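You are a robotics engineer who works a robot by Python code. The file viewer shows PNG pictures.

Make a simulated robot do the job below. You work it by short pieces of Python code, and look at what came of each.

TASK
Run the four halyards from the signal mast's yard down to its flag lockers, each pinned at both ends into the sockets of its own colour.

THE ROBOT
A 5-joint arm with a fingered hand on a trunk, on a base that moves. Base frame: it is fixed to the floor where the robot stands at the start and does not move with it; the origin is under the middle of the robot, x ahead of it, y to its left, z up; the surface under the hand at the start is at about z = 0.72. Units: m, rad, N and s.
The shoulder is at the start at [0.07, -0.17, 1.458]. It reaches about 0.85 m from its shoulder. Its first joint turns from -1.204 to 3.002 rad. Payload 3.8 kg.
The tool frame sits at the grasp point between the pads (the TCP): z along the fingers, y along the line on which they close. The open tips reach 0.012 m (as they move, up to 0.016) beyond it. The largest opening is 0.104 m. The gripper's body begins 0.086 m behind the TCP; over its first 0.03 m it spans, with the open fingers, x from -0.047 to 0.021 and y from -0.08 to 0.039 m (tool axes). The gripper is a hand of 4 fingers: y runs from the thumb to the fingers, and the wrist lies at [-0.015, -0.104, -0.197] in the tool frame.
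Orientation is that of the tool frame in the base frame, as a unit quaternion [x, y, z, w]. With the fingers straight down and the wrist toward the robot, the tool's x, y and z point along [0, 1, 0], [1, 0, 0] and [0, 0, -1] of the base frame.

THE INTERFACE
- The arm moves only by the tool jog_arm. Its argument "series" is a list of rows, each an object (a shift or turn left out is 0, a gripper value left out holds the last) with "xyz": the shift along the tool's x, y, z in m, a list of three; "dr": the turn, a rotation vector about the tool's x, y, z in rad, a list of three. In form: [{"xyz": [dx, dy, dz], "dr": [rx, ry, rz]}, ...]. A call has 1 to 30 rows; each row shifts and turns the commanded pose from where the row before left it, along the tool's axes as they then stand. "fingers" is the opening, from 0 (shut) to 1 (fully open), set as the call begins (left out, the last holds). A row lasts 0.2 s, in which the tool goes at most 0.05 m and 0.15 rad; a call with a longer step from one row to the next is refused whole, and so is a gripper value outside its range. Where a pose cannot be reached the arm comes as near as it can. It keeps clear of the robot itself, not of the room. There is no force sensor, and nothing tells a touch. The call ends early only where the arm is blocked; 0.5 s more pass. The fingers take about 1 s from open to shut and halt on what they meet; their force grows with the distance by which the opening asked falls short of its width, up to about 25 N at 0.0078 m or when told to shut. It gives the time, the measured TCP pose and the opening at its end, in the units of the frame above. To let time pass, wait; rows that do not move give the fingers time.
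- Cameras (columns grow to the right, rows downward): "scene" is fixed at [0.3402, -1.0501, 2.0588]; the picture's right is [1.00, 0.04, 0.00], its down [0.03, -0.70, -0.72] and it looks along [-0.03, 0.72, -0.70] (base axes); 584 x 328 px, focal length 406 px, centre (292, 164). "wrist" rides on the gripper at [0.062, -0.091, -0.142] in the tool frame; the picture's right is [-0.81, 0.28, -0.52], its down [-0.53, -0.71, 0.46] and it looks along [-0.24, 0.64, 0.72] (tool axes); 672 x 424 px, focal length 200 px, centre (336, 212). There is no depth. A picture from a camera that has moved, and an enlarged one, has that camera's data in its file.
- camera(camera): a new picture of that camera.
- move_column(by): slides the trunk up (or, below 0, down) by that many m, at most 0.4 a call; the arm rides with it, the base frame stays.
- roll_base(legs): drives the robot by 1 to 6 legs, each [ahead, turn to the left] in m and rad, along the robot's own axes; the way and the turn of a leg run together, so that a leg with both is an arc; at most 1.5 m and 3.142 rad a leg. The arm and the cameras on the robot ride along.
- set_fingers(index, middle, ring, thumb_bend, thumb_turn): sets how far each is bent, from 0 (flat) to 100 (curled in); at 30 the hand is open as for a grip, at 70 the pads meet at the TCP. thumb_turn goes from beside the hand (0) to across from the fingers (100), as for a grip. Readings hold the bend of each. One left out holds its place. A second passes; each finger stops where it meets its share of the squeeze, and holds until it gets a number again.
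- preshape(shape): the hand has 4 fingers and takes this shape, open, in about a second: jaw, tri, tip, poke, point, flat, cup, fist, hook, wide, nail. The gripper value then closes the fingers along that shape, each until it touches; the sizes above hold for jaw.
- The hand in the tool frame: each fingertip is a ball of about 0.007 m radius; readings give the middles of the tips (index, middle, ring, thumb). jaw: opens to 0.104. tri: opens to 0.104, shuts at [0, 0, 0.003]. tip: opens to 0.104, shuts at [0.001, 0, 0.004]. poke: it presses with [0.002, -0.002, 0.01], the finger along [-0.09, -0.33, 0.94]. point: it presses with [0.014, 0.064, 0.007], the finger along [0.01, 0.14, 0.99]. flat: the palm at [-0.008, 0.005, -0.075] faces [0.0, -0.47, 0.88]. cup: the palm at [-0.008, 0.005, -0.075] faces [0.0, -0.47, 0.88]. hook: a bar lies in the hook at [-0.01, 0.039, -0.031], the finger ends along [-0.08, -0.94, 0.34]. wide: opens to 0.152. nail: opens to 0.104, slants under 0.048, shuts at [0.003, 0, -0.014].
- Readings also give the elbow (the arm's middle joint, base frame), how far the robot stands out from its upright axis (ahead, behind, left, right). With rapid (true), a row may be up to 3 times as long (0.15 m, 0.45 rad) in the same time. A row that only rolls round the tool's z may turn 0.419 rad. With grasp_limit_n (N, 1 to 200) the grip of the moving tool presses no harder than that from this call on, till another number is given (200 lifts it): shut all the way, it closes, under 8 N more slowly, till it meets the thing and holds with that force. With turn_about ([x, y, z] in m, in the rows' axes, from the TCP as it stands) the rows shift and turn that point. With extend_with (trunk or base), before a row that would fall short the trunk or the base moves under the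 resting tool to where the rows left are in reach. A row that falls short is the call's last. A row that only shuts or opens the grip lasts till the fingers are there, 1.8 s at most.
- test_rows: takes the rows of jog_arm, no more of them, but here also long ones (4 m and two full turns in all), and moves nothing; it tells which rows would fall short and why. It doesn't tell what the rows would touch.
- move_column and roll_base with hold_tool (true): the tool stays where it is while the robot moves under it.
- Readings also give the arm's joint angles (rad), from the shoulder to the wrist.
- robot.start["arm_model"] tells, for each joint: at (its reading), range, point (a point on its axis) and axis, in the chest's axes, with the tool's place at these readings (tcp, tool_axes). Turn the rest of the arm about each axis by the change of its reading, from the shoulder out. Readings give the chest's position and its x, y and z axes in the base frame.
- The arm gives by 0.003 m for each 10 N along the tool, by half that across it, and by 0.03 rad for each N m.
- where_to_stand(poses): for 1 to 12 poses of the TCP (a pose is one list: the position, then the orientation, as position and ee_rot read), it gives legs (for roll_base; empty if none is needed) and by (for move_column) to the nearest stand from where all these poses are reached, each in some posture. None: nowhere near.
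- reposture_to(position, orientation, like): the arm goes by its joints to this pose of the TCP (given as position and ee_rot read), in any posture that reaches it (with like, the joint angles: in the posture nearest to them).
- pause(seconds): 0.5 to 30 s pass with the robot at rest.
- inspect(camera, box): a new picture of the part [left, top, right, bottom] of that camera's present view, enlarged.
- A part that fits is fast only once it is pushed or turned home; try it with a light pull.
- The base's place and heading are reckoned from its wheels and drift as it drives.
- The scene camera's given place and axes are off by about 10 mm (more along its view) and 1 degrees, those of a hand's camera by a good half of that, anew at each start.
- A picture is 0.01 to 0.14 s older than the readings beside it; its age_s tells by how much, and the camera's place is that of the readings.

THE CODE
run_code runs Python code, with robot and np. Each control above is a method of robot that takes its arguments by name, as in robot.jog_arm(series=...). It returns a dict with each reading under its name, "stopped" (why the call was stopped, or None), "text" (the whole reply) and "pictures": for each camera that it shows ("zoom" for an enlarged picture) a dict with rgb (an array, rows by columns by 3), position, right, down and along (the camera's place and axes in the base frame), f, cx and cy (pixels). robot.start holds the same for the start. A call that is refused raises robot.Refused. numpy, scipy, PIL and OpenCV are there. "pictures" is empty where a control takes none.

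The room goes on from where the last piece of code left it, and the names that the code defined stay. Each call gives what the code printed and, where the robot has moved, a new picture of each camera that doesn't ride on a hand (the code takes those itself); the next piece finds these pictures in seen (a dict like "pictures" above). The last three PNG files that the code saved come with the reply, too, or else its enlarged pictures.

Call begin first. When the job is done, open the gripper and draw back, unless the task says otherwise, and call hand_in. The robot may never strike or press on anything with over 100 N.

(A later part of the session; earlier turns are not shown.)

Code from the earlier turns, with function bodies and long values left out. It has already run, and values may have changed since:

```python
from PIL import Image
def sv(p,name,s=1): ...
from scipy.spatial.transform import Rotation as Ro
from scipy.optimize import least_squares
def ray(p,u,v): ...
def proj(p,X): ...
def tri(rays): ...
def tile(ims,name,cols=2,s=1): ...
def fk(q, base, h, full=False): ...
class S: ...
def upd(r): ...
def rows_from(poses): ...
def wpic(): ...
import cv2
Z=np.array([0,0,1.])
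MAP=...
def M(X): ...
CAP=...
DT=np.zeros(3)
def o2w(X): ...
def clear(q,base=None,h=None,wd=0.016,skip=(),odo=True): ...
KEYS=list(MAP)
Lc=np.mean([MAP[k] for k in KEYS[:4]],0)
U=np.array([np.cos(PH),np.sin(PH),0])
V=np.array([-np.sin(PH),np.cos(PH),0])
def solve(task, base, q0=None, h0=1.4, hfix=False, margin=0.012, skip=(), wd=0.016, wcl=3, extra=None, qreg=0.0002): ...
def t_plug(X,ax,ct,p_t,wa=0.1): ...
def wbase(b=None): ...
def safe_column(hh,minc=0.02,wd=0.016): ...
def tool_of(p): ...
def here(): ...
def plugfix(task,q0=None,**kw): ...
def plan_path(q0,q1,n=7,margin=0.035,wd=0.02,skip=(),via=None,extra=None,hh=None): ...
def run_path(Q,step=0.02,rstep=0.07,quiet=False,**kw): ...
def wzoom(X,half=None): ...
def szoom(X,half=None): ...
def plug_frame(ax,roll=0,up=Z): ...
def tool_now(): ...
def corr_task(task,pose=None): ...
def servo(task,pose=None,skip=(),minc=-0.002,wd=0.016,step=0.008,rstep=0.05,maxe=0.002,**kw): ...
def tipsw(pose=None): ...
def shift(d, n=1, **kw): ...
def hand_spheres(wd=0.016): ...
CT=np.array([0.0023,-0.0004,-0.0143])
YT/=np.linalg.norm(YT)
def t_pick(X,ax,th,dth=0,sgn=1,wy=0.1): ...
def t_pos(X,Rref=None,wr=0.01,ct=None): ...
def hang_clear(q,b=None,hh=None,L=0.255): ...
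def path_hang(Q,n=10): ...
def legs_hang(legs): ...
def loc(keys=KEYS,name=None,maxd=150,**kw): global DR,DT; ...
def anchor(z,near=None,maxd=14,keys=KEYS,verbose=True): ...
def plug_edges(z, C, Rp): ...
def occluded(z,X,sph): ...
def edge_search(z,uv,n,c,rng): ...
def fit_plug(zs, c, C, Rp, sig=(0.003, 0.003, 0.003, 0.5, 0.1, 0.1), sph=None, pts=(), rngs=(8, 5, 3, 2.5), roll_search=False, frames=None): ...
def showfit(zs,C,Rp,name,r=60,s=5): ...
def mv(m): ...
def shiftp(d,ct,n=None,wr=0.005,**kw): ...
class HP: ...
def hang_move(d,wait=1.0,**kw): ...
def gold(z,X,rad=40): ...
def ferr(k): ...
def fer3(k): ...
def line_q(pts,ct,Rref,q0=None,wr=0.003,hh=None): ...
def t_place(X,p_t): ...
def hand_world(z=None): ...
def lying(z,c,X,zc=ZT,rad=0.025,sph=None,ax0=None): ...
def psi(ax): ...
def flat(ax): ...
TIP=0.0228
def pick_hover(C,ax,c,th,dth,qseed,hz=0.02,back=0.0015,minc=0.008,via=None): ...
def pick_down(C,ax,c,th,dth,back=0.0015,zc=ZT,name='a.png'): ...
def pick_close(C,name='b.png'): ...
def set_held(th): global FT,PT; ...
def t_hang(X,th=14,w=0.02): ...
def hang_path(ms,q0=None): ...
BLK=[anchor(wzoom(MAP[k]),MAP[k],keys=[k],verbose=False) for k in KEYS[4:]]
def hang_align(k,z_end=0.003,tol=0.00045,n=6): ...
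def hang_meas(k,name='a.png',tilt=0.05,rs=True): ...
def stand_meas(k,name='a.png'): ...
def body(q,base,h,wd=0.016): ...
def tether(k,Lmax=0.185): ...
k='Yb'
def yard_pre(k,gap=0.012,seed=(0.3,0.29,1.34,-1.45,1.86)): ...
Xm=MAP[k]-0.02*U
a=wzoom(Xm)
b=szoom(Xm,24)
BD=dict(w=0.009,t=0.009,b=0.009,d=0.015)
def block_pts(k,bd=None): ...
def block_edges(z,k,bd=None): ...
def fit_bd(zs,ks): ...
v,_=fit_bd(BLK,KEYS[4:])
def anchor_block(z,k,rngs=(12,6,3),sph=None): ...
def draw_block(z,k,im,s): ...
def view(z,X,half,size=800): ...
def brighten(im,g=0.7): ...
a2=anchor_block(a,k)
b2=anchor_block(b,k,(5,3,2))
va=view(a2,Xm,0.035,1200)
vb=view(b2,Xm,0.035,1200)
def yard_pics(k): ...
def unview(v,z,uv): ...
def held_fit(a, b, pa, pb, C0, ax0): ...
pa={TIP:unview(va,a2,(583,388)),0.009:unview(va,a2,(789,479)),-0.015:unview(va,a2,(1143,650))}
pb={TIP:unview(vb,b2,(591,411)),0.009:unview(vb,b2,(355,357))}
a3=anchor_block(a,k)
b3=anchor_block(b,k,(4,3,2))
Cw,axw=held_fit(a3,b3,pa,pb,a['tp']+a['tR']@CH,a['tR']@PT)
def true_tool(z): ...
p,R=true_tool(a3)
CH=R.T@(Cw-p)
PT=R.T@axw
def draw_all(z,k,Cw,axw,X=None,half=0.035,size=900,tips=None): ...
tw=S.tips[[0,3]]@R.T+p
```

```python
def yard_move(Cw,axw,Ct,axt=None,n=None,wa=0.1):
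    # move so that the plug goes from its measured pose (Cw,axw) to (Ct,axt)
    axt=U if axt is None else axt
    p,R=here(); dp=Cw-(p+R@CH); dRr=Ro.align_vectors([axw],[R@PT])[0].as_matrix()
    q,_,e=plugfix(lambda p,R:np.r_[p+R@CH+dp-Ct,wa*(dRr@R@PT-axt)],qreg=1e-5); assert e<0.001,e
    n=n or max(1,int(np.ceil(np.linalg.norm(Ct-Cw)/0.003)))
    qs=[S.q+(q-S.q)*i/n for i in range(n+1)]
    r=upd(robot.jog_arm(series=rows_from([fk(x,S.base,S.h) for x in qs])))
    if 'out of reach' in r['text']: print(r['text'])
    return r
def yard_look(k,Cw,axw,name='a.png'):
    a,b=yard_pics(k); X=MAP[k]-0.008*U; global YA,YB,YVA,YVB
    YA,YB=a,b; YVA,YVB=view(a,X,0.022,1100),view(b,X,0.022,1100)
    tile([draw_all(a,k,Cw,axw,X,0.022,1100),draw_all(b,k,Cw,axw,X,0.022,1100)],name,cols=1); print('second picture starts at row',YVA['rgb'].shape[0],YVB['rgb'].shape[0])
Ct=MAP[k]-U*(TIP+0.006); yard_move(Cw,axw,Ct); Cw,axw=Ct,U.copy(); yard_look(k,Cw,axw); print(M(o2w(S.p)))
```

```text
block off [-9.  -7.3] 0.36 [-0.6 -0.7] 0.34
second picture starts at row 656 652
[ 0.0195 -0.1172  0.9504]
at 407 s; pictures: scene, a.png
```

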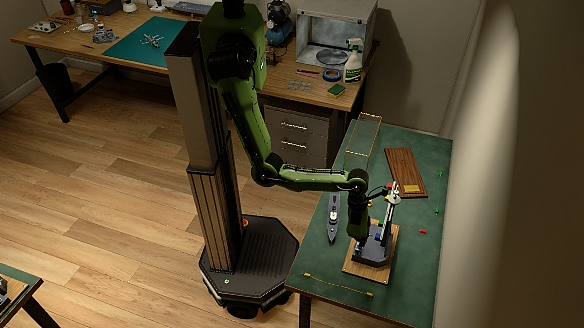

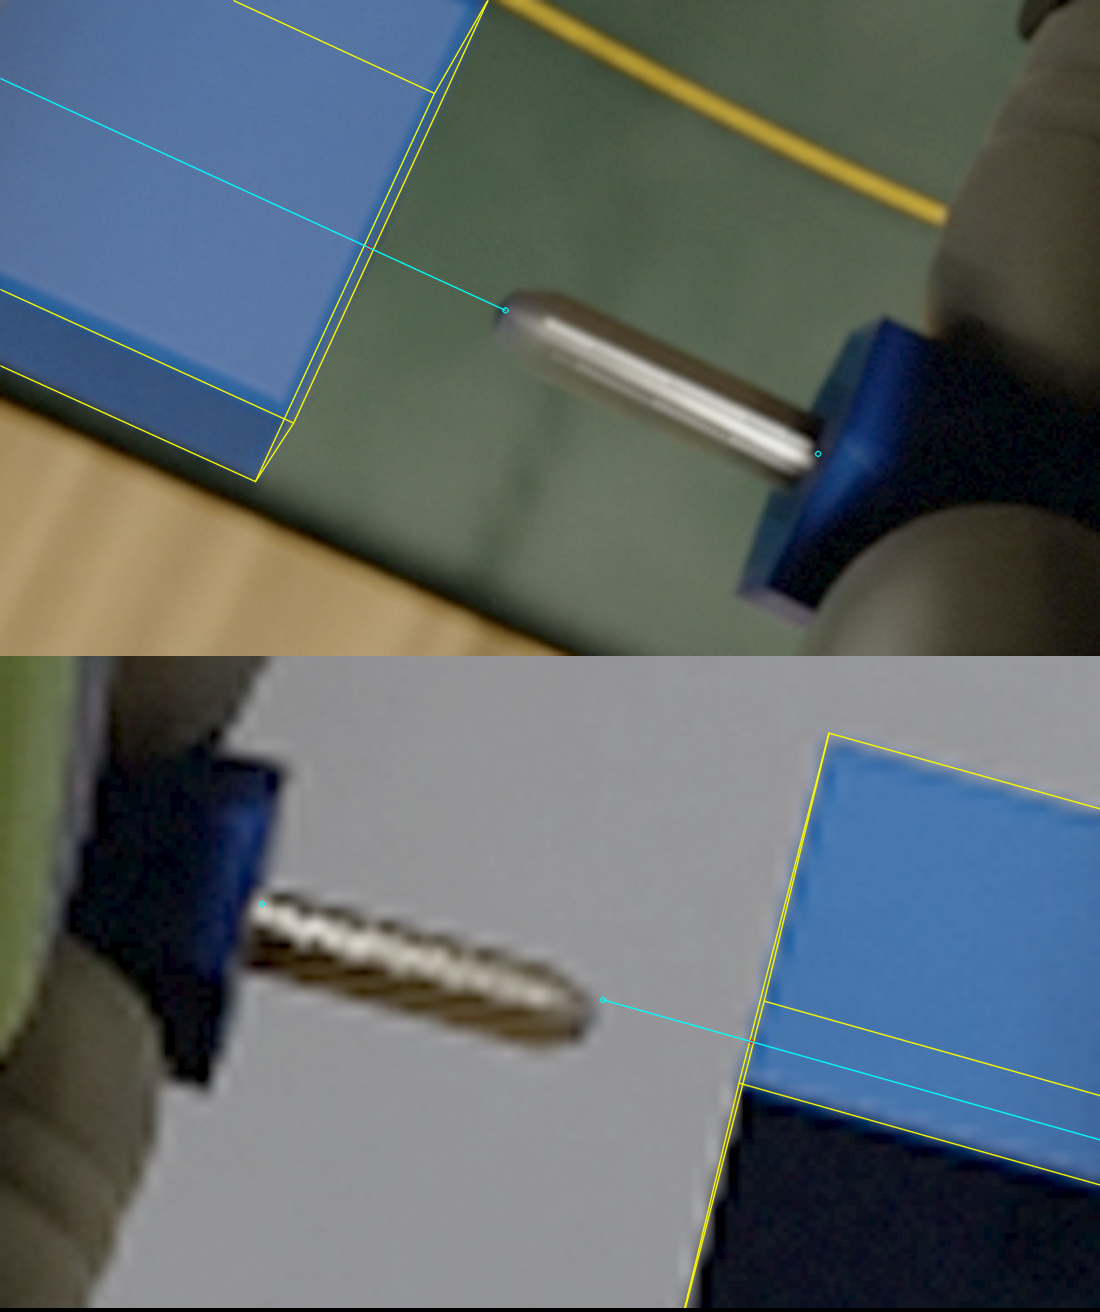

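```python
def remeasure(wt,wb,st,sb,Cw,axw):
    H0=YVA['rgb'].shape[0]
    pa={TIP:unview(YVA,YA,wt),0.009:unview(YVA,YA,wb)}; pb={TIP:unview(YVB,YB,(st[0],st[1]-H0)),0.009:unview(YVB,YB,(sb[0],sb[1]-H0))}
    C,ax=held_fit(YA,YB,pa,pb,Cw,axw); print('tip-hole',(M(C+ax*TIP)-M(MAP[k]))*1000,'axis',M(Lc*[1,1,0]+ax)); return C,ax
Cw,axw=remeasure((498,311),(811,447),(595,1021),(250,928),Cw,axw)
axw=U.copy(); Cw=Cw+0*U
```

```text
res [0.5 0.3 0.5 0.3 0.8 0.3 1.2 0.5]
tip-hole [-5.8951 -0.1159 -1.3404] axis [ 0.9998  0.0196 -0.0036]
at 407 s; pictures: none, as the robot has not moved
```

```python
Cw=MAP[k]+mv([-0.0059,-0.00012,-0.00134])-U*TIP
Ct=MAP[k]-U*(TIP+0.0015); yard_move(Cw,U,Ct); Cw=Ct; yard_look(k,Cw,U); print(M(o2w(S.p)))
```

```text
block off [-8.  -3.1] 0.15 [-0.5 -0.7] 0.3
second picture starts at row 657 652
[ 0.0226 -0.1158  0.9514]
at 408 s; pictures: scene, a.png
```

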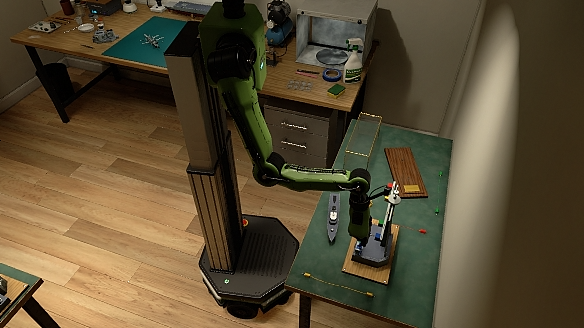

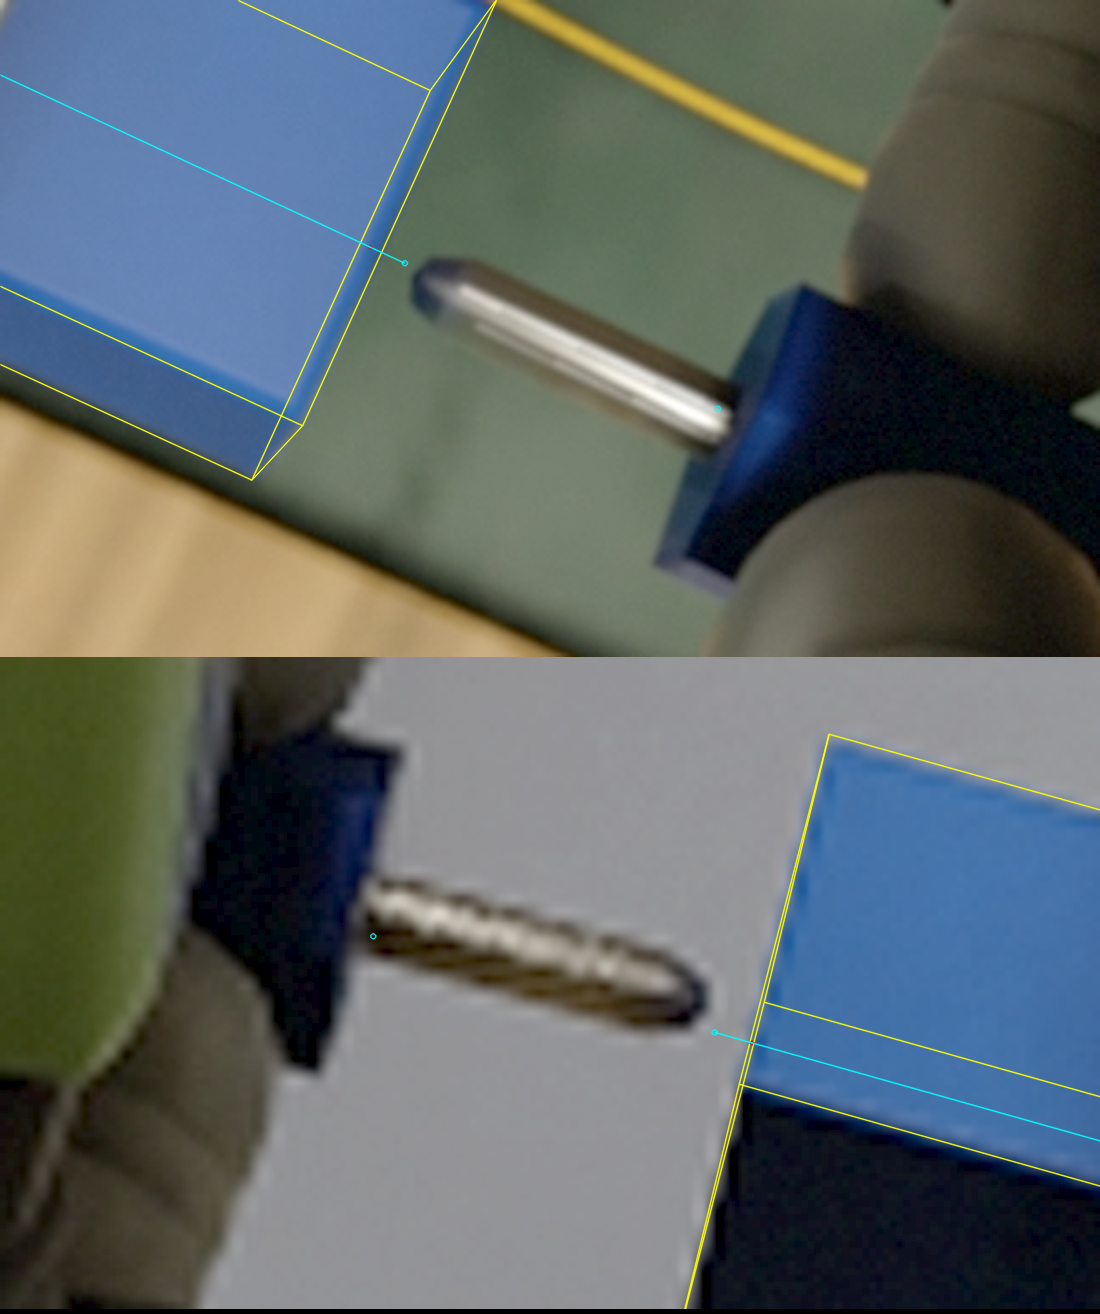

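```python
Cw,axw=remeasure((414,277),(729,418),(706,1000),(362,912),Cw,U)
Cw=Cw+axw*TIP-U*TIP
Ct=MAP[k]-U*(TIP+0.0008); yard_move(Cw,U,Ct); Cw=Ct; yard_look(k,Cw,U); print(M(o2w(S.p)))
```

```text
res [0.1 0.1 0.4 0.2 0.5 0.1 0.5 0.3]
tip-hole [-2.0046  0.5752  1.1333] axis [0.9996 0.0183 0.0205]
  block off [-8.5 -2.4] 0.34 [-0.5 -0.7] 0.28
second picture starts at row 657 652
[ 0.025  -0.1171  0.9519]
at 409 s; pictures: scene, a.png
```

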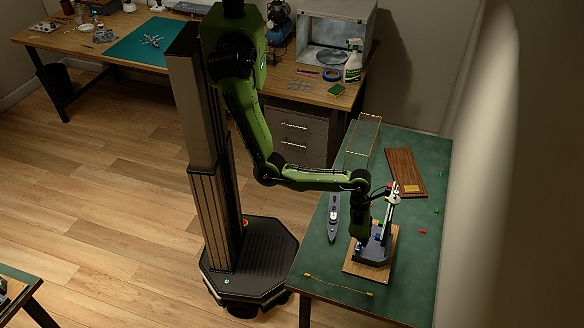

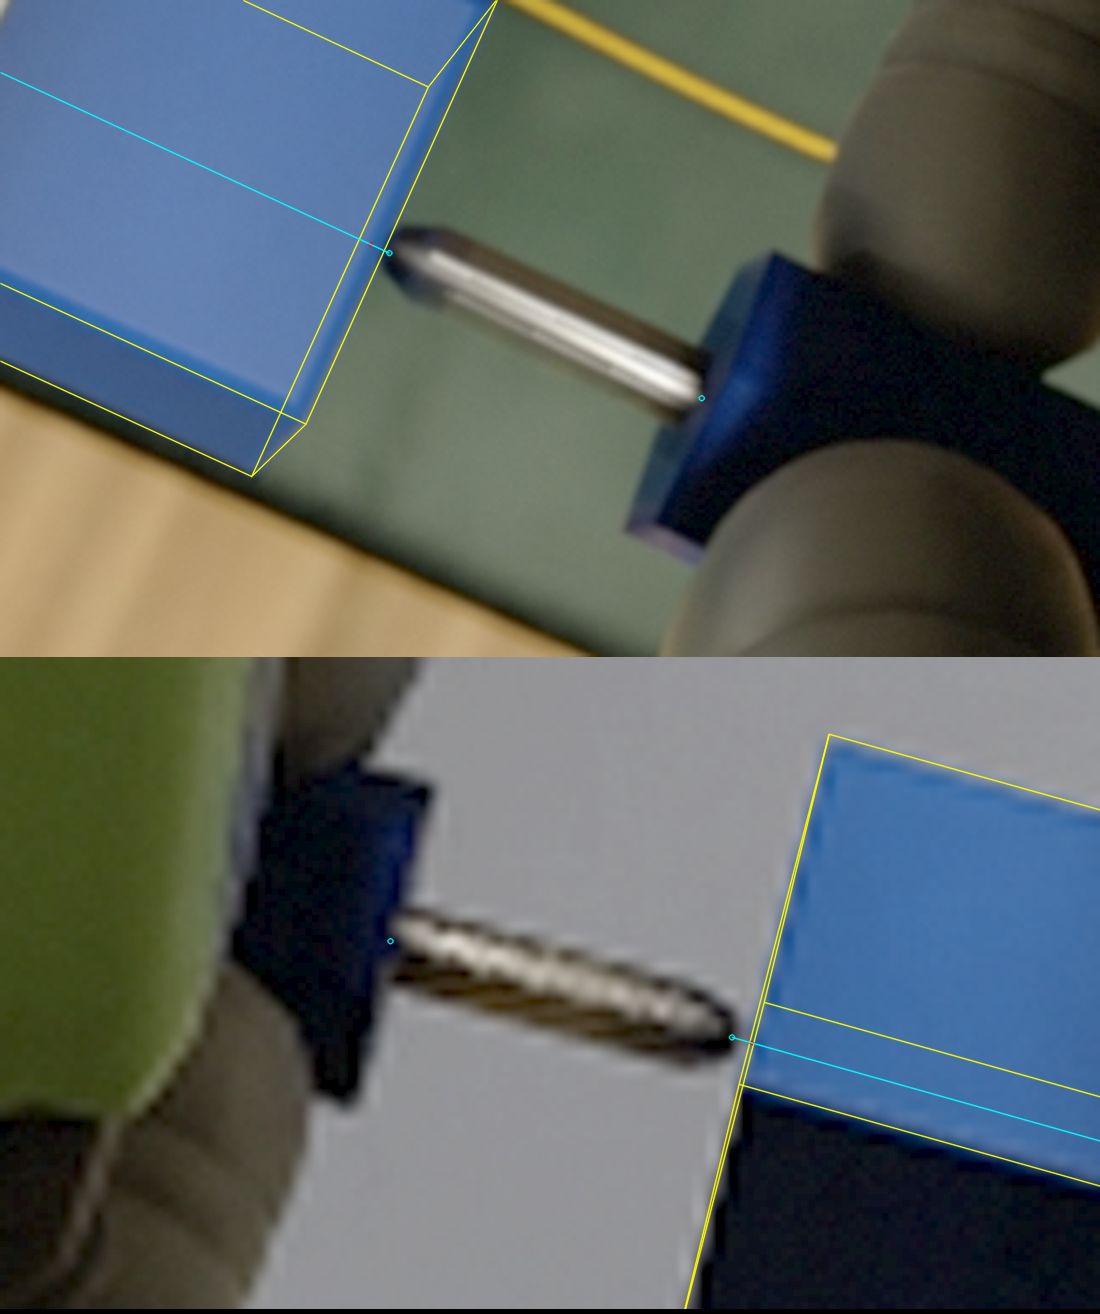

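```python
def push_yard(d):
    global Cw
    yard_move(Cw,U,Cw+U*d,n=max(1,int(abs(d)/0.0015))); Cw=Cw+U*d
    a,b=yard_pics(k); X=MAP[k]-0.012*U; print('cmd depth',round(((Cw-MAP[k])@U+TIP)*1000,1),M(o2w(S.p)),S.w,S.tips[[0,3]].ravel())
    return [draw_all(a,k,Cw,U,X,0.026,640),draw_all(b,k,Cw,U,X,0.026,640)]
ims=push_yard(0.004); ims+=push_yard(0.004); tile(ims,'a.png')
```

```text
block off [-9.5 -1.7] 0.37 [-0.6 -0.6] 0.32
cmd depth 3.2 [ 0.0295 -0.1167  0.9515] 0.0051 [ 0.0036  0.0074 -0.0128  0.0035 -0.0128 -0.0151]
  block off [-7.   2.4] 0.43 [-0.5 -0.6] 0.28
cmd depth 7.2 [ 0.0328 -0.1173  0.9521] 0.0047 [ 0.0035  0.0089 -0.0132  0.0035 -0.0128 -0.0151]
at 411 s; pictures: scene, a.png
```

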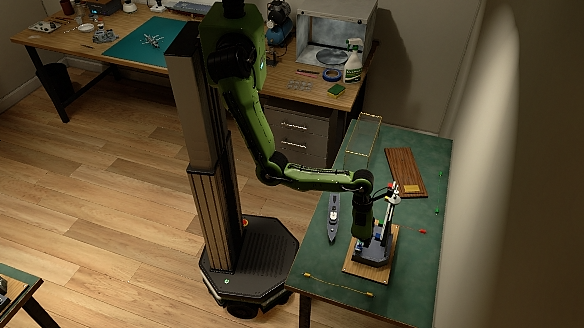

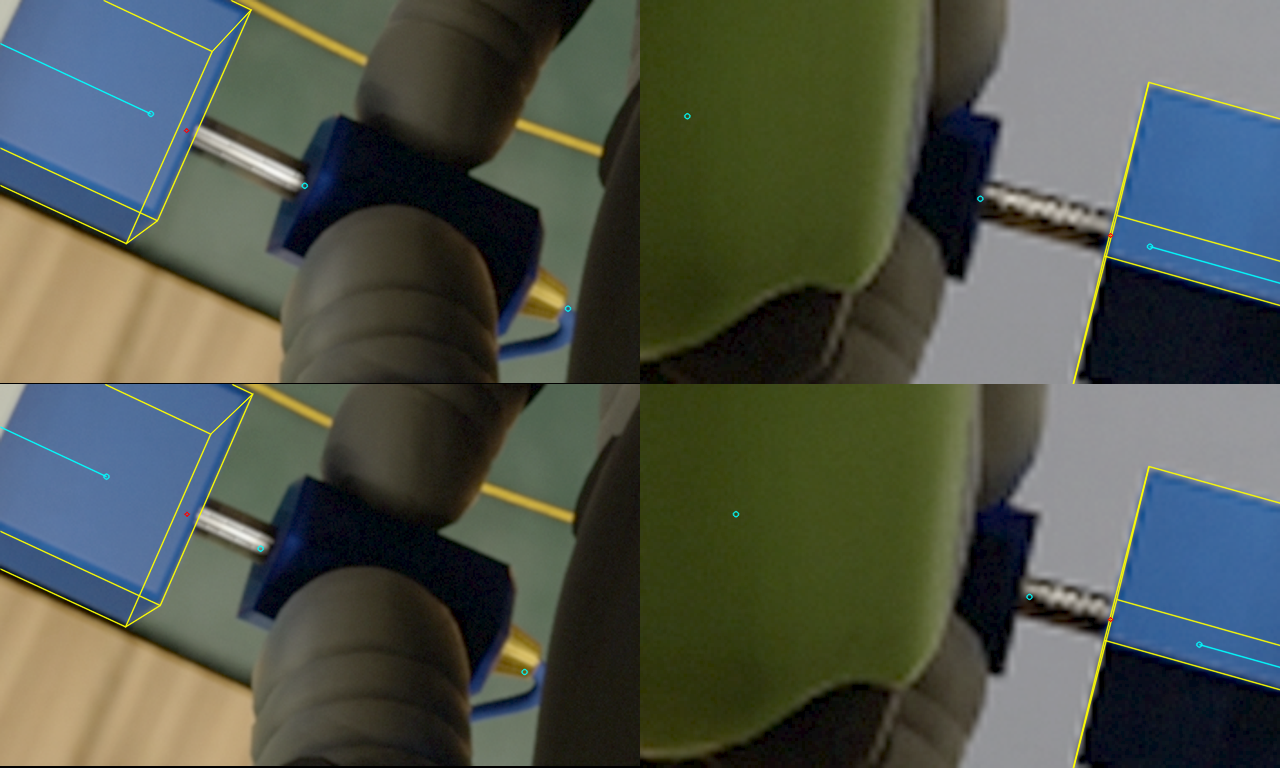

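```python
HELD=False; print(clear(S.q,wd=0.009,skip=(k,))); HELD=True
ims=push_yard(0.004); ims+=push_yard(0.0035); tile(ims,'a.png')
```

```text
(0.0235, 'yard', 1)
  block off [-5.1  2.1] 0.42 [-0.6 -0.5] 0.27
cmd depth 11.2 [ 0.0352 -0.1168  0.9512] 0.0046 [ 0.0028  0.0084 -0.0121  0.0021 -0.0127 -0.0153]
  block off [-5.   1.9] 0.19 [-0.5 -0.5] 0.21
cmd depth 14.7 [ 0.038  -0.1158  0.9515] 0.0042 [ 0.0047  0.0094 -0.0117  0.0021 -0.0127 -0.0153]
at 412 s; pictures: scene, a.png
```

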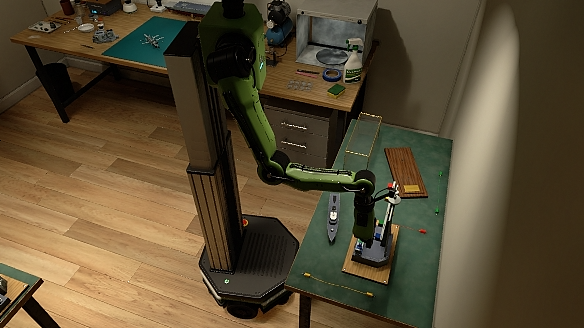

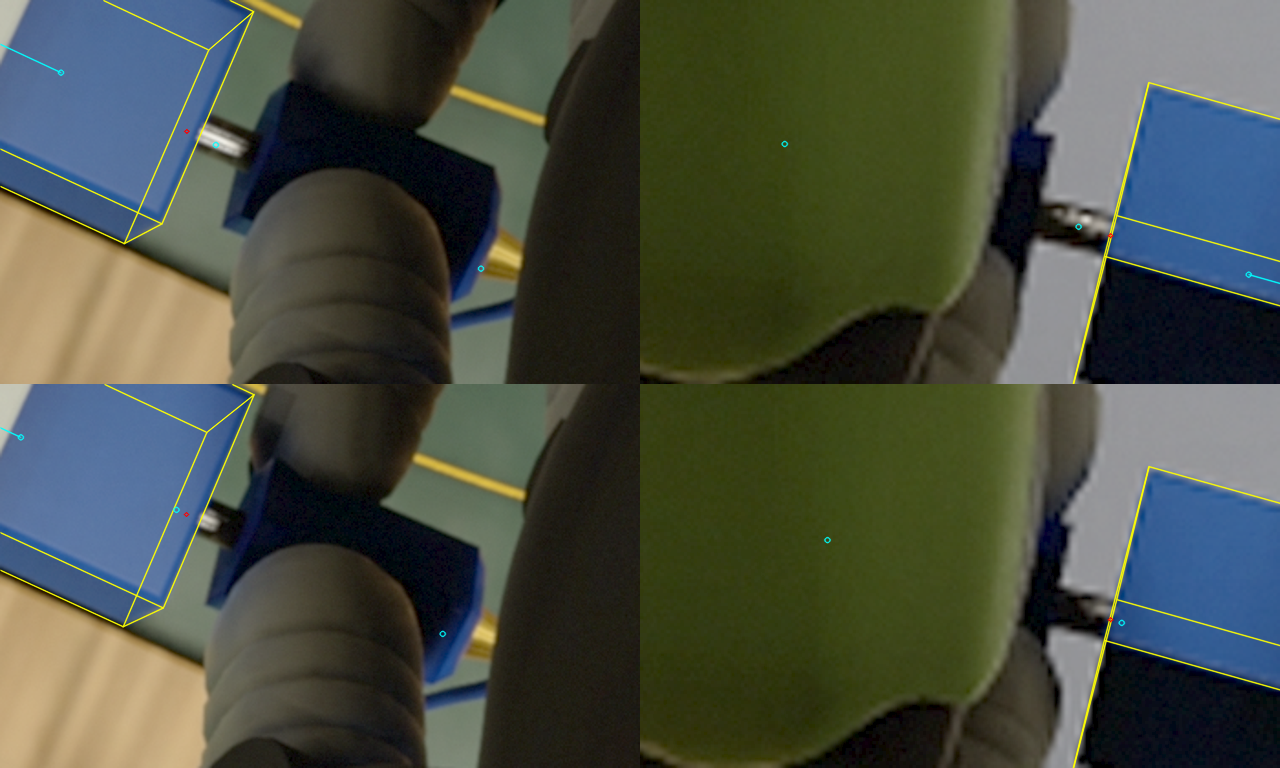

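```python
yard_move(Cw,U,Cw-U*0.003,n=2); Cw=Cw-U*0.003
r=upd(robot.jog_arm(series=[{}]*3,fingers=0.19,grasp_limit_n=200)); print(S.w,S.tips[[0,3]].ravel())
ims=push_yard(-0.005); tile(ims,'a.png')
```

```text
0.0202 [ 0.0027  0.0175 -0.0129  0.0028 -0.018  -0.0154]
  block off [-4.9 -3.8] 0.49 [-0.5 -0.6] 0.3
cmd depth 6.7 [ 0.0322 -0.1183  0.9516] 0.0202 [ 0.0027  0.0175 -0.0129  0.0028 -0.018  -0.0154]
at 416 s; pictures: scene, a.png
```

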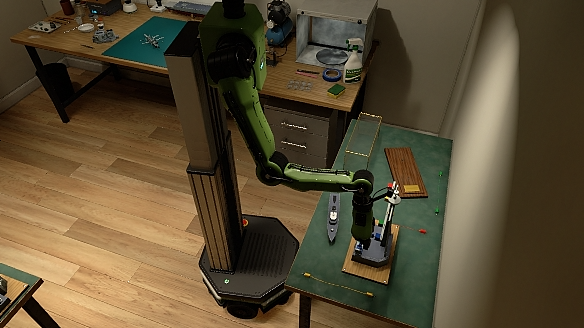

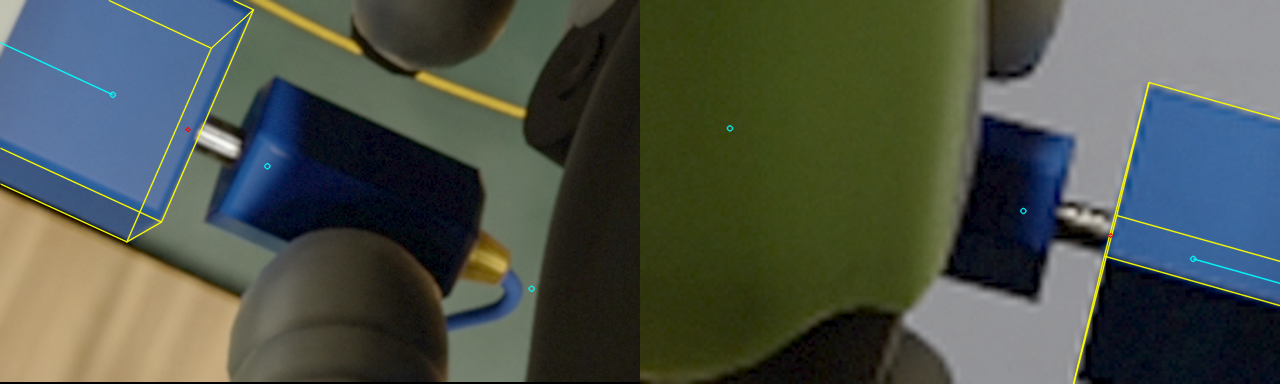

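```python
p,R=here(); wv=R[:,2]-U*(R[:,2]@U); wv/=np.linalg.norm(wv)
yard_move(Cw,U,Cw+wv*0.0025-U*0.001,n=2); Cw=MAP[k]-U*(0.009+0.0045)
r=upd(robot.jog_arm(series=[{}]*4,fingers=0.0,grasp_limit_n=200)); print(S.w,S.tips[[0,3]].ravel())
ims=push_yard(0.0015); ims+=push_yard(0.0035); tile(ims,'a.png')
```

```text
0.0045 [ 0.0044  0.0079 -0.012   0.0028 -0.0131 -0.0163]
  block off [-3.4 -0.7] 0.22 [-0.5 -0.6] 0.24
cmd depth 10.8 [ 0.0315 -0.1162  0.9495] 0.0046 [ 0.0044  0.0079 -0.012   0.0028 -0.0131 -0.0163]
  block off [-4.5 -0.1] 0.17 [-0.5 -0.6] 0.24
cmd depth 14.3 [ 0.0317 -0.1163  0.9493] 0.0046 [ 0.0044  0.0079 -0.012   0.0028 -0.0131 -0.0163]
at 420 s; pictures: scene, a.png
```

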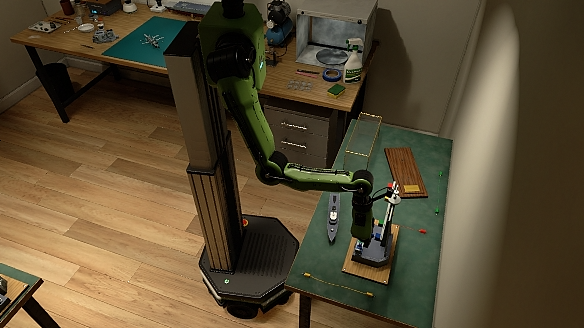

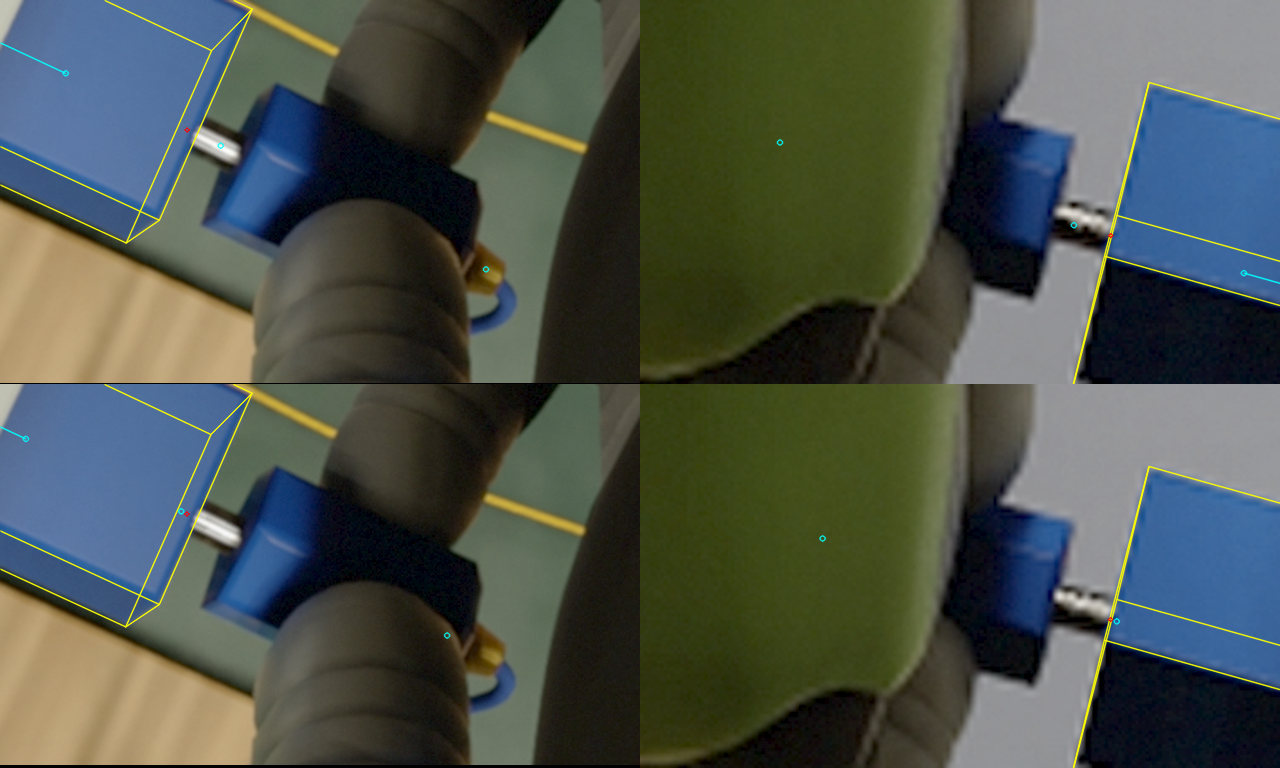

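```python
def rows_lin(ds):
    # pure shifts (world vectors) through the arm's own feasible poses
    q=S.q.copy(); b=wbase(); p,R=fk(q,b,S.h); X=p+R@CH; ax0=R@PT; qs=[q]
    for d in ds:
        X=X+d; q,_,e=plugfix(t_plug(X,ax0,CH,PT),q,qreg=1e-5); qs.append(q)
    return rows_from([fk(x,S.base,S.h) for x in qs])
def look_yard():
    a,b=yard_pics(k); X=MAP[k]-0.012*U; print(M(o2w(S.p)),S.q,S.w,S.tips[[0,3]].ravel()); C_=MAP[k]-U*0.009
    return [draw_all(a,k,C_,U,X,0.026,640),draw_all(b,k,C_,U,X,0.026,640)]
e=0.001
upd(robot.jog_arm(series=rows_lin([U*0.001,U*0.001]))); ims=look_yard()
upd(robot.jog_arm(series=rows_lin([V*e,0*V,-2*V*e,0*V,V*e+Z*e,0*V,-2*Z*e,0*V,Z*e]))); ims+=look_yard(); tile(ims,'a.png')
```

```text
block off [-10.8  -5.8] 0.22 [-0.5 -0.6] 0.28
[ 0.0337 -0.1166  0.9495] [ 0.34   0.298  1.321 -1.529  1.785] 0.0045 [ 0.0044  0.0079 -0.012   0.0023 -0.0132 -0.0152]
  block off [ 1.7 -4.4] 0.49 [-0.4 -0.5] 0.3
[ 0.036  -0.115   0.9499] [ 0.344  0.297  1.318 -1.527  1.784] 0.0043 [ 0.0044  0.0079 -0.012   0.0029 -0.0127 -0.0159]
at 423 s; pictures: scene, a.png
```

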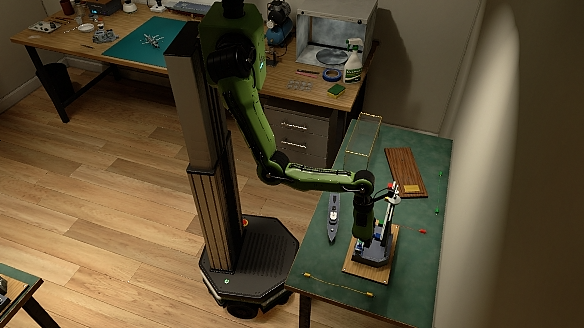

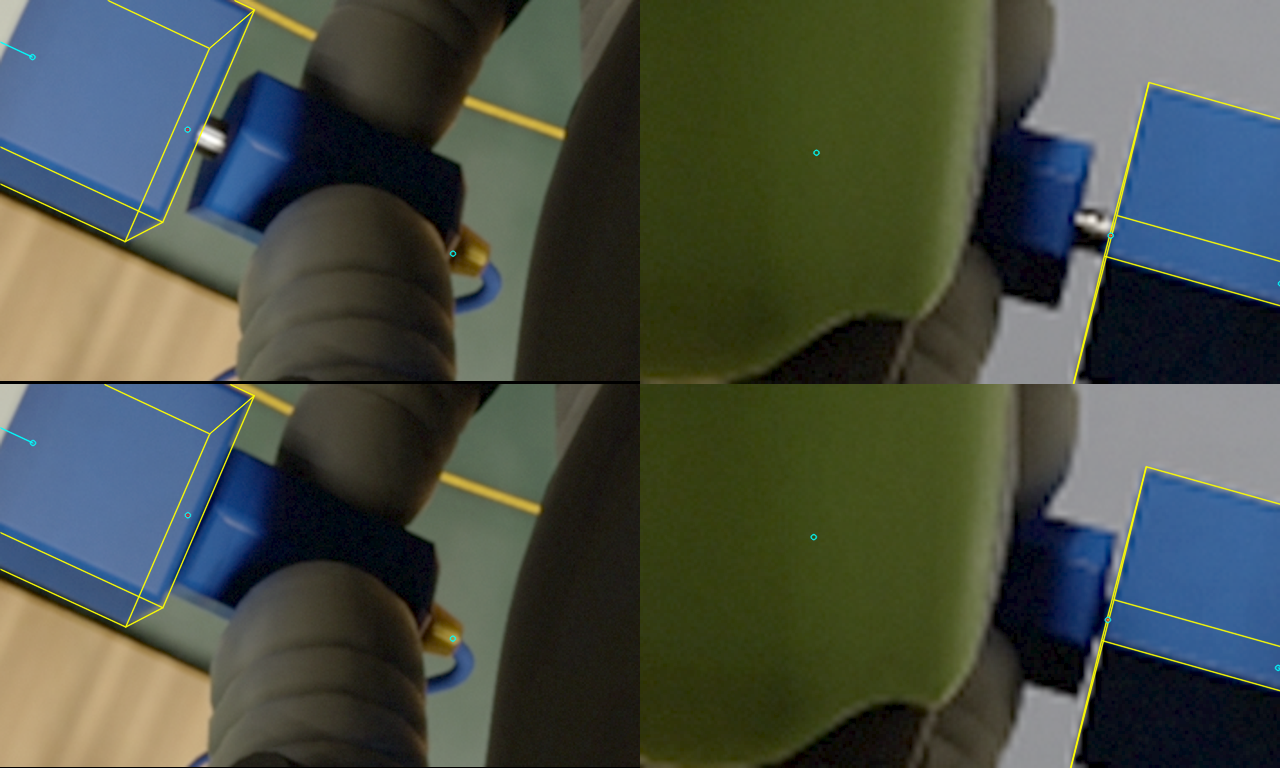

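```python
WIG=lambda e,A,B:[A*e,0*A,-2*A*e,0*A,A*e+B*e,0*A,-2*B*e,0*A,B*e]
upd(robot.jog_arm(series=rows_lin([U*0.001,U*0.001]+WIG(0.001,V,Z)))); ims=look_yard()
upd(robot.jog_arm(series=rows_lin([U*0.001]+WIG(0.001,V,Z)))); ims+=look_yard(); tile(ims,'a.png')
```

```text
block off [-10.1  -2.9] 0.56 [-0.5 -0.5] 0.3
[ 0.0361 -0.1165  0.9498] [ 0.351  0.297  1.307 -1.524  1.784] 0.0046 [ 0.0044  0.0079 -0.012   0.0029 -0.0127 -0.0159]
  block off [-10.4  -2.7] 0.55 [-0.5 -0.5] 0.28
[ 0.0363 -0.1167  0.9497] [ 0.353  0.297  1.3   -1.522  1.782] 0.0045 [ 0.0044  0.0079 -0.012   0.002  -0.013  -0.015 ]
at 427 s; pictures: scene, a.png
```

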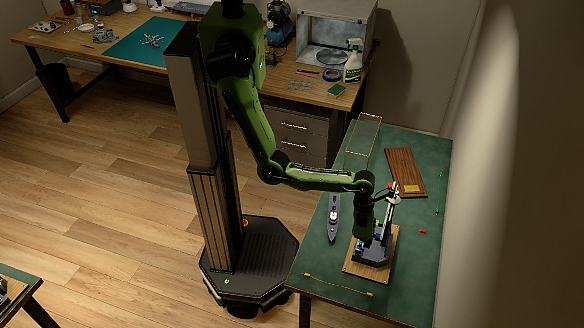

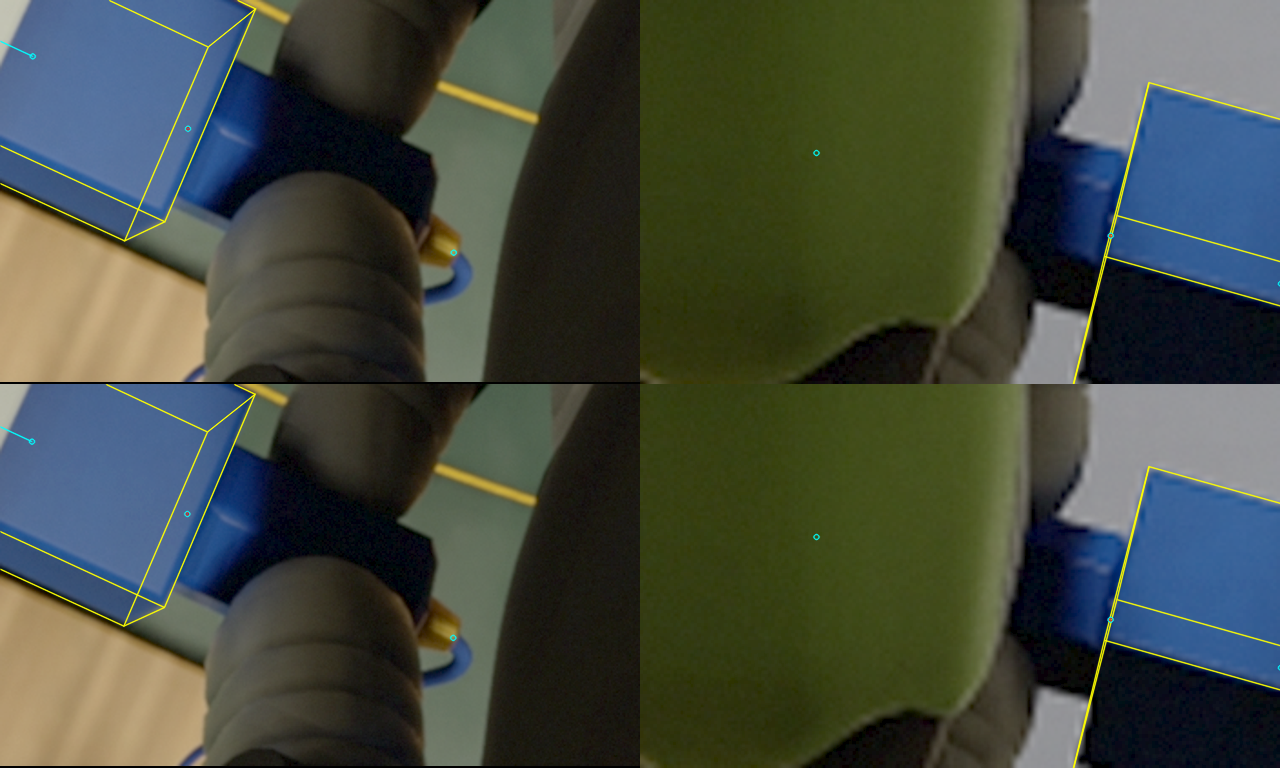

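```python
upd(robot.jog_arm(series=rows_lin([-U*0.0025]*3))); ims=look_yard()
upd(robot.jog_arm(series=rows_lin([U*0.002]))); upd(robot.jog_arm(series=[{}]*3,fingers=0.22)); ims+=look_yard(); tile(ims,'a.png')
```

```text
block off [-3.1 -4.7] 0.13 [-0.6 -0.6] 0.38
[ 0.0359 -0.1162  0.95  ] [ 0.337  0.298  1.332 -1.529  1.787] 0.0045 [ 0.0044  0.0079 -0.012   0.0033 -0.0128 -0.0153]
  block off [-10.4  -2.4] 0.32 [-0.4 -0.5] 0.33
[ 0.0358 -0.1165  0.9478] [ 0.34   0.298  1.318 -1.524  1.785] 0.024 [ 0.002   0.0189 -0.0135  0.0037 -0.0204 -0.0146]
at 430 s; pictures: scene, a.png
```

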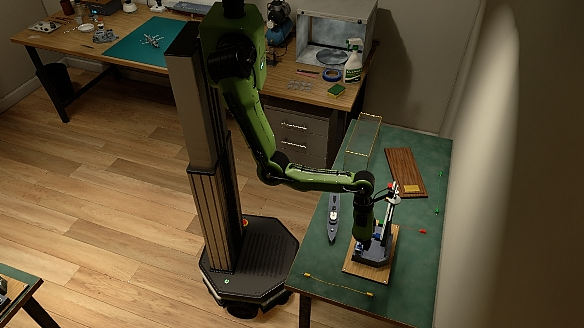

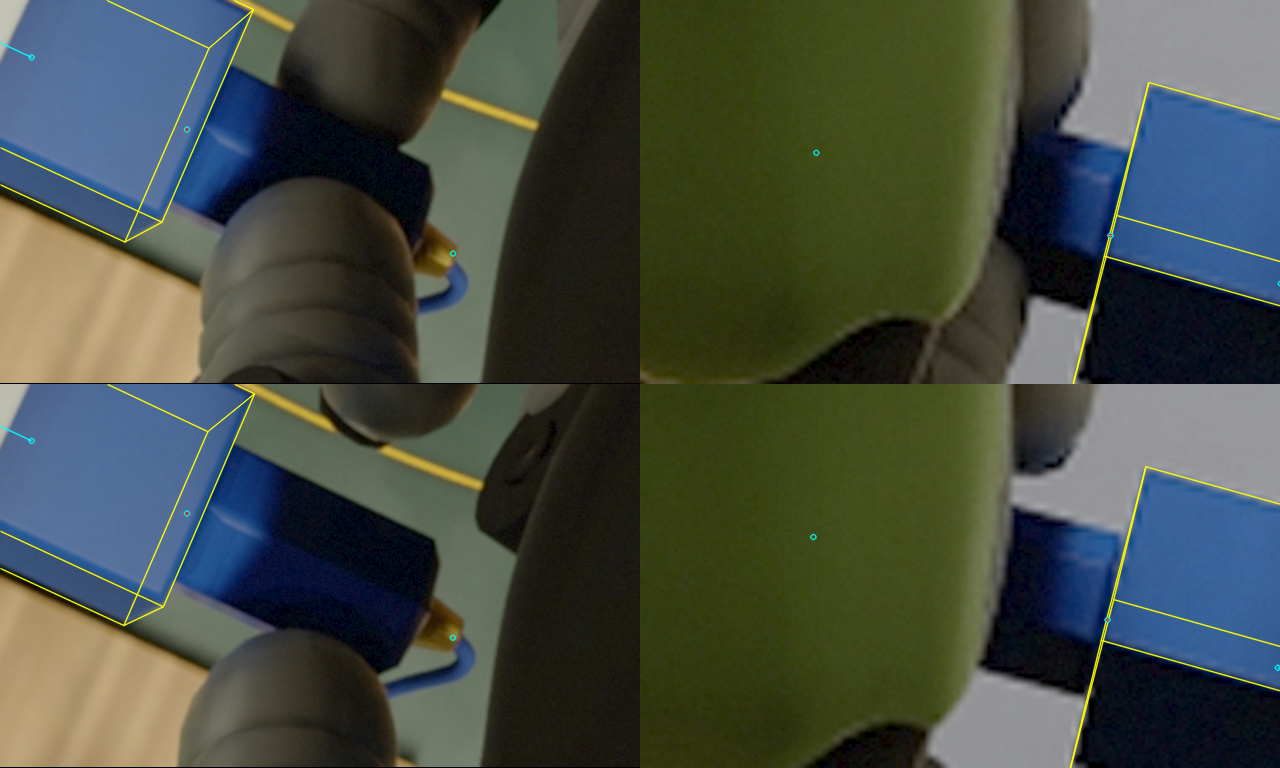

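```python
HELD=False
def leave_yard():
    p,R=here(); wv=R[:,2]-U*(R[:,2]@U); wv/=np.linalg.norm(wv)
    upd(robot.jog_arm(series=rows_lin([-wv*0.006,-wv*0.007-U*0.002,-wv*0.008-U*0.006,-wv*0.005-U*0.012,-U*0.02,-U*0.02])))
leave_yard()
def t_lock(k,th,dth,hz,back=0.0,ax=None,X=None,yaw=None,wyaw=0.0):
    ax=-Z if ax is None else ax
    X=MAP[k]+Z*hz if X is None else X
    def f(p,R):
        t=np.degrees(np.arctan2(R[:,2]@ax,R[:,0]@ax)); wv=flat(R[:,2]); o=np.r_[p+R@CT+wv*back-X,0.1*((R@YT)@ax),0.002*max(abs(t-th)-dth,0),2e-5*(t-th)]
        return o if yaw is None else np.r_[o,wyaw*np.radians(psi(R[:,1])-yaw)]
    return f
for kk in ('Lb','Lg','Ly','Lr'):
  for th in (20,30,40):
    q,hh,e=solve(t_lock(kk,th,1,0.012),wbase(),[-0.1,0.1,1.4,-0.1,-1.1],h0=1.36,wcl=0); R=fk(q,wbase(),hh)[1]; print(kk,th,q,round(hh,3),round(e,4),clear(q,h=hh,wd=0.022),clear(q,h=hh,wd=0.022,skip=('lockL','lockR')),'y at',round(psi(R[:,1])))
tile([wpic()['rgb'],szoom(MAP['Lb']+0.07*Z,45)['rgb']],'a.png')
```

```text
Lb 20 [-0.108   0.1699  1.3663  0.035  -1.1645] 1.334 0.0 (0.0056, 'lockR', 1) (0.0207, 'railR', 9) y at 61
Lb 30 [-0.0766  0.1645  1.3553 -0.1108 -1.0448] 1.354 0.0 (0.0058, 'lockR', 0) (0.0209, 'railR', 9) y at 57
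Lb 40 [-0.0369  0.161   1.3336 -0.2489 -0.9082] 1.372 0.0 (0.0058, 'lockR', 0) (0.021, 'railR', 9) y at 52
Lg 20 [-0.0947  0.1051  1.3682  0.0206 -1.2308] 1.333 0.0 (0.0056, 'lockR', 0) (0.0267, 'railR', 10) y at 61
Lg 30 [-0.0642  0.1042  1.3581 -0.1241 -1.1092] 1.354 0.0 (0.0056, 'lockR', 0) (0.0276, 'railR', 10) y at 58
Lg 40 [-0.0254  0.1045  1.3376 -0.2614 -0.9718] 1.371 0.0 (0.0057, 'lockR', 0) (0.029, 'railR', 10) y at 53
Ly 20 [-0.0646 -0.0212  1.35    0.0077 -1.3598] 1.333 0.0 (0.0054, 'lockL', 2) (0.0207, 'railL', 4) y at 63
Ly 30 [-0.0357 -0.0143  1.3436 -0.1382 -1.2356] 1.352 0.0 (0.0056, 'lockL', 0) (0.0235, 'railL', 4) y at 60
Ly 40 [ 0.0015 -0.007   1.3283 -0.2782 -1.0975] 1.368 0.0 (0.0056, 'lockL', 0) (0.0255, 'railL', 3) y at 57
Lr 20 [-0.0473 -0.0815  1.3302  0.0083 -1.4214] 1.332 0.0 (0.0056, 'lockL', 0) (0.0182, 'boatmast', 24) y at 63
Lr 30 [-0.0192 -0.0713  1.3266 -0.1399 -1.2964] 1.351 0.0 (0.0056, 'lockL', 0) (0.0205, 'railL', 1) y at 62
Lr 40 [ 0.0083 -0.0626  1.3579 -0.3168 -1.1602] 1.357 0.0 (0.0056, 'lockL', 0) (0.0208, 'railL', 1) y at 59
at 431 s; pictures: scene, a.png
```

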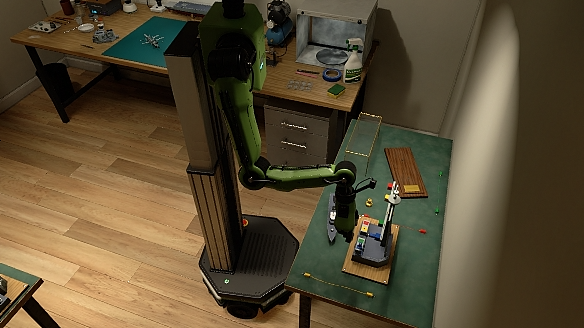

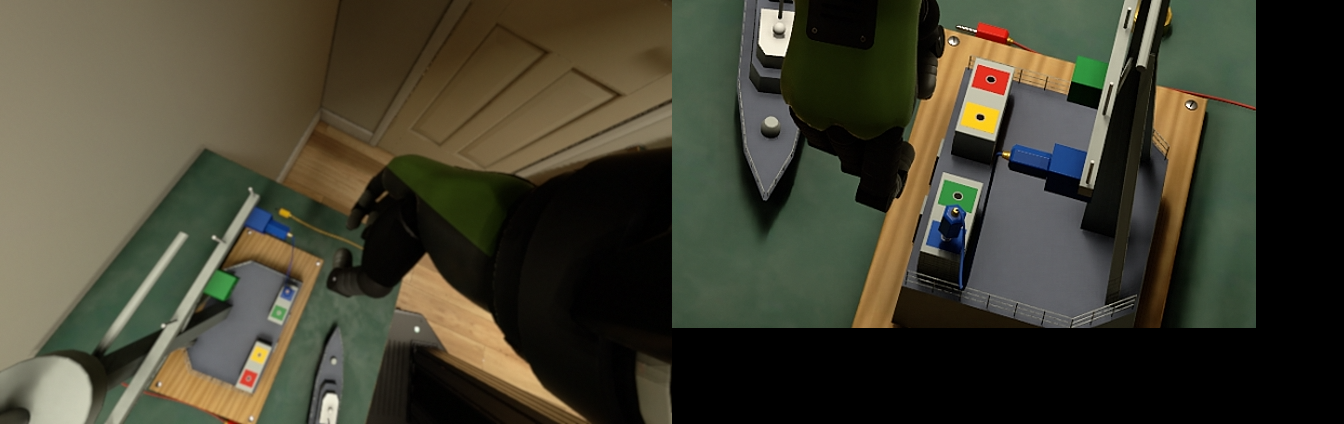

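```python
kl='Lb'
def lock_pre(kl,th=22):
    global HG
    q,hh,e=solve(t_lock(kl,th,1,0.018),wbase(),[-0.1,0.1,1.4,-0.1,-1.1],h0=1.36,wcl=0); HG=hh; print(q,hh,e)
    # a free pose in front, from which the trunk can sink
    qa,_,e=solve(t_lock(kl,th,6,0,X=MAP[kl]+Z*0.035-U*0.065),wbase(),q,h0=hh,hfix=True,wcl=0); print(qa,e,clear(qa,h=hh,wd=0.028),clear(qa,wd=0.028))
    return q,qa,hh
ql,qa,hh=lock_pre(kl)
CAP['cordb']=([0.018,-0.12,0.955],[0.012,-0.11,0.8],0.012); CAP['plugYb']=([0.022,-0.12,0.9595],[0.04,-0.12,0.9595],0.007)
Q,c=plan_path(S.q,qa,margin=0.035,wd=0.028); print(c)
print([clear(qa,h=x,wd=0.028) for x in np.linspace(S.h,hh,5)])
```

```text
[-0.1055  0.1701  1.3763 -0.0025 -1.1407] 1.34149781068449 6.194761809387255e-06
[-0.3114  0.1855  1.6092 -0.0186 -1.1405] 5.472531012239244e-06 (0.0451, 'lockR', 2) (0.093, 'Yg', 2)
(0.0314, 'cordb', 4)
[(0.0825, 'cordb', 8), (0.0807, 'cordb', 8), (0.0789, 'cordb', 8), (0.0683, 'lockR', 2), (0.0451, 'lockR', 2)]
at 431 s; pictures: none, as the robot has not moved
```

```python
run_path(Q,fingers=0.28,step=0.012); safe_column(hh,wd=0.028)
def stand_meas(k,name='a.png',hz=0.03):
    X=MAP[k]+Z*0.012; a=anchor(wzoom(X),MAP[k],verbose=False,maxd=25); b=szoom(X,24); b['cx']+=0.9*b['f']/4837; b=anchor(b,MAP[k],verbose=False,maxd=2.5); sph=hand_world(a)
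    Xf=MAP[k]+Z*hz; ga=gold(a,Xf,90); gb=gold(b,Xf,50); pts=[]
    if ga is not None and gb is not None:
        F,e=tri([ray(a,*ga),ray(b,*gb)]); print('  ferrule',(M(F)-M(MAP[k]))*1000,round(e[0]*1000,2)); ax=MAP[k]-F; ax/=np.linalg.norm(ax); HP.C=F+ax*0.0122; HP.R=plug_frame(ax); pts=[(a,-0.0122,ga,1.5),(b,-0.0122,gb,1)]
    else: print('  gold',ga,gb)
    HP.C,HP.R,cst=fit_plug([a,b],k[1],HP.C,HP.R,sig=(0.0015,0.0015,0.001,0.5,0.04,0.04),roll_search=True,rngs=(6,4,3,2.5),pts=pts,sph=sph); HP.zs=[a,b]
    off=M(HP.C+HP.R[:,0]*TIP)-M(MAP[k]); print('tip off mm',off*1000,'tilt',np.round([HP.R[:,0]@U,HP.R[:,0]@V],3),'cost',round(cst,3),'anch',a['anch'],b['anch'])
    HP.ims=showfit([a,b],HP.C,HP.R,name); return off
o=loc(); off=stand_meas(kl); sv(wpic(),'b.png',1.5)
```

```text
at [-0.054  -0.0639  0.942 ] q err [-0.0076 -0.0025  0.0038  0.0066  0.0025] h 1.4584 w 0.0287
too few
  ferrule [ 2.2549 -4.591  33.4631] 1.02
tip off mm [ 0.7026  1.8361 -1.1232] tilt [-0.058  0.161] cost 0.49 anch 0 1
at 444 s; pictures: scene, a.png, b.png
```

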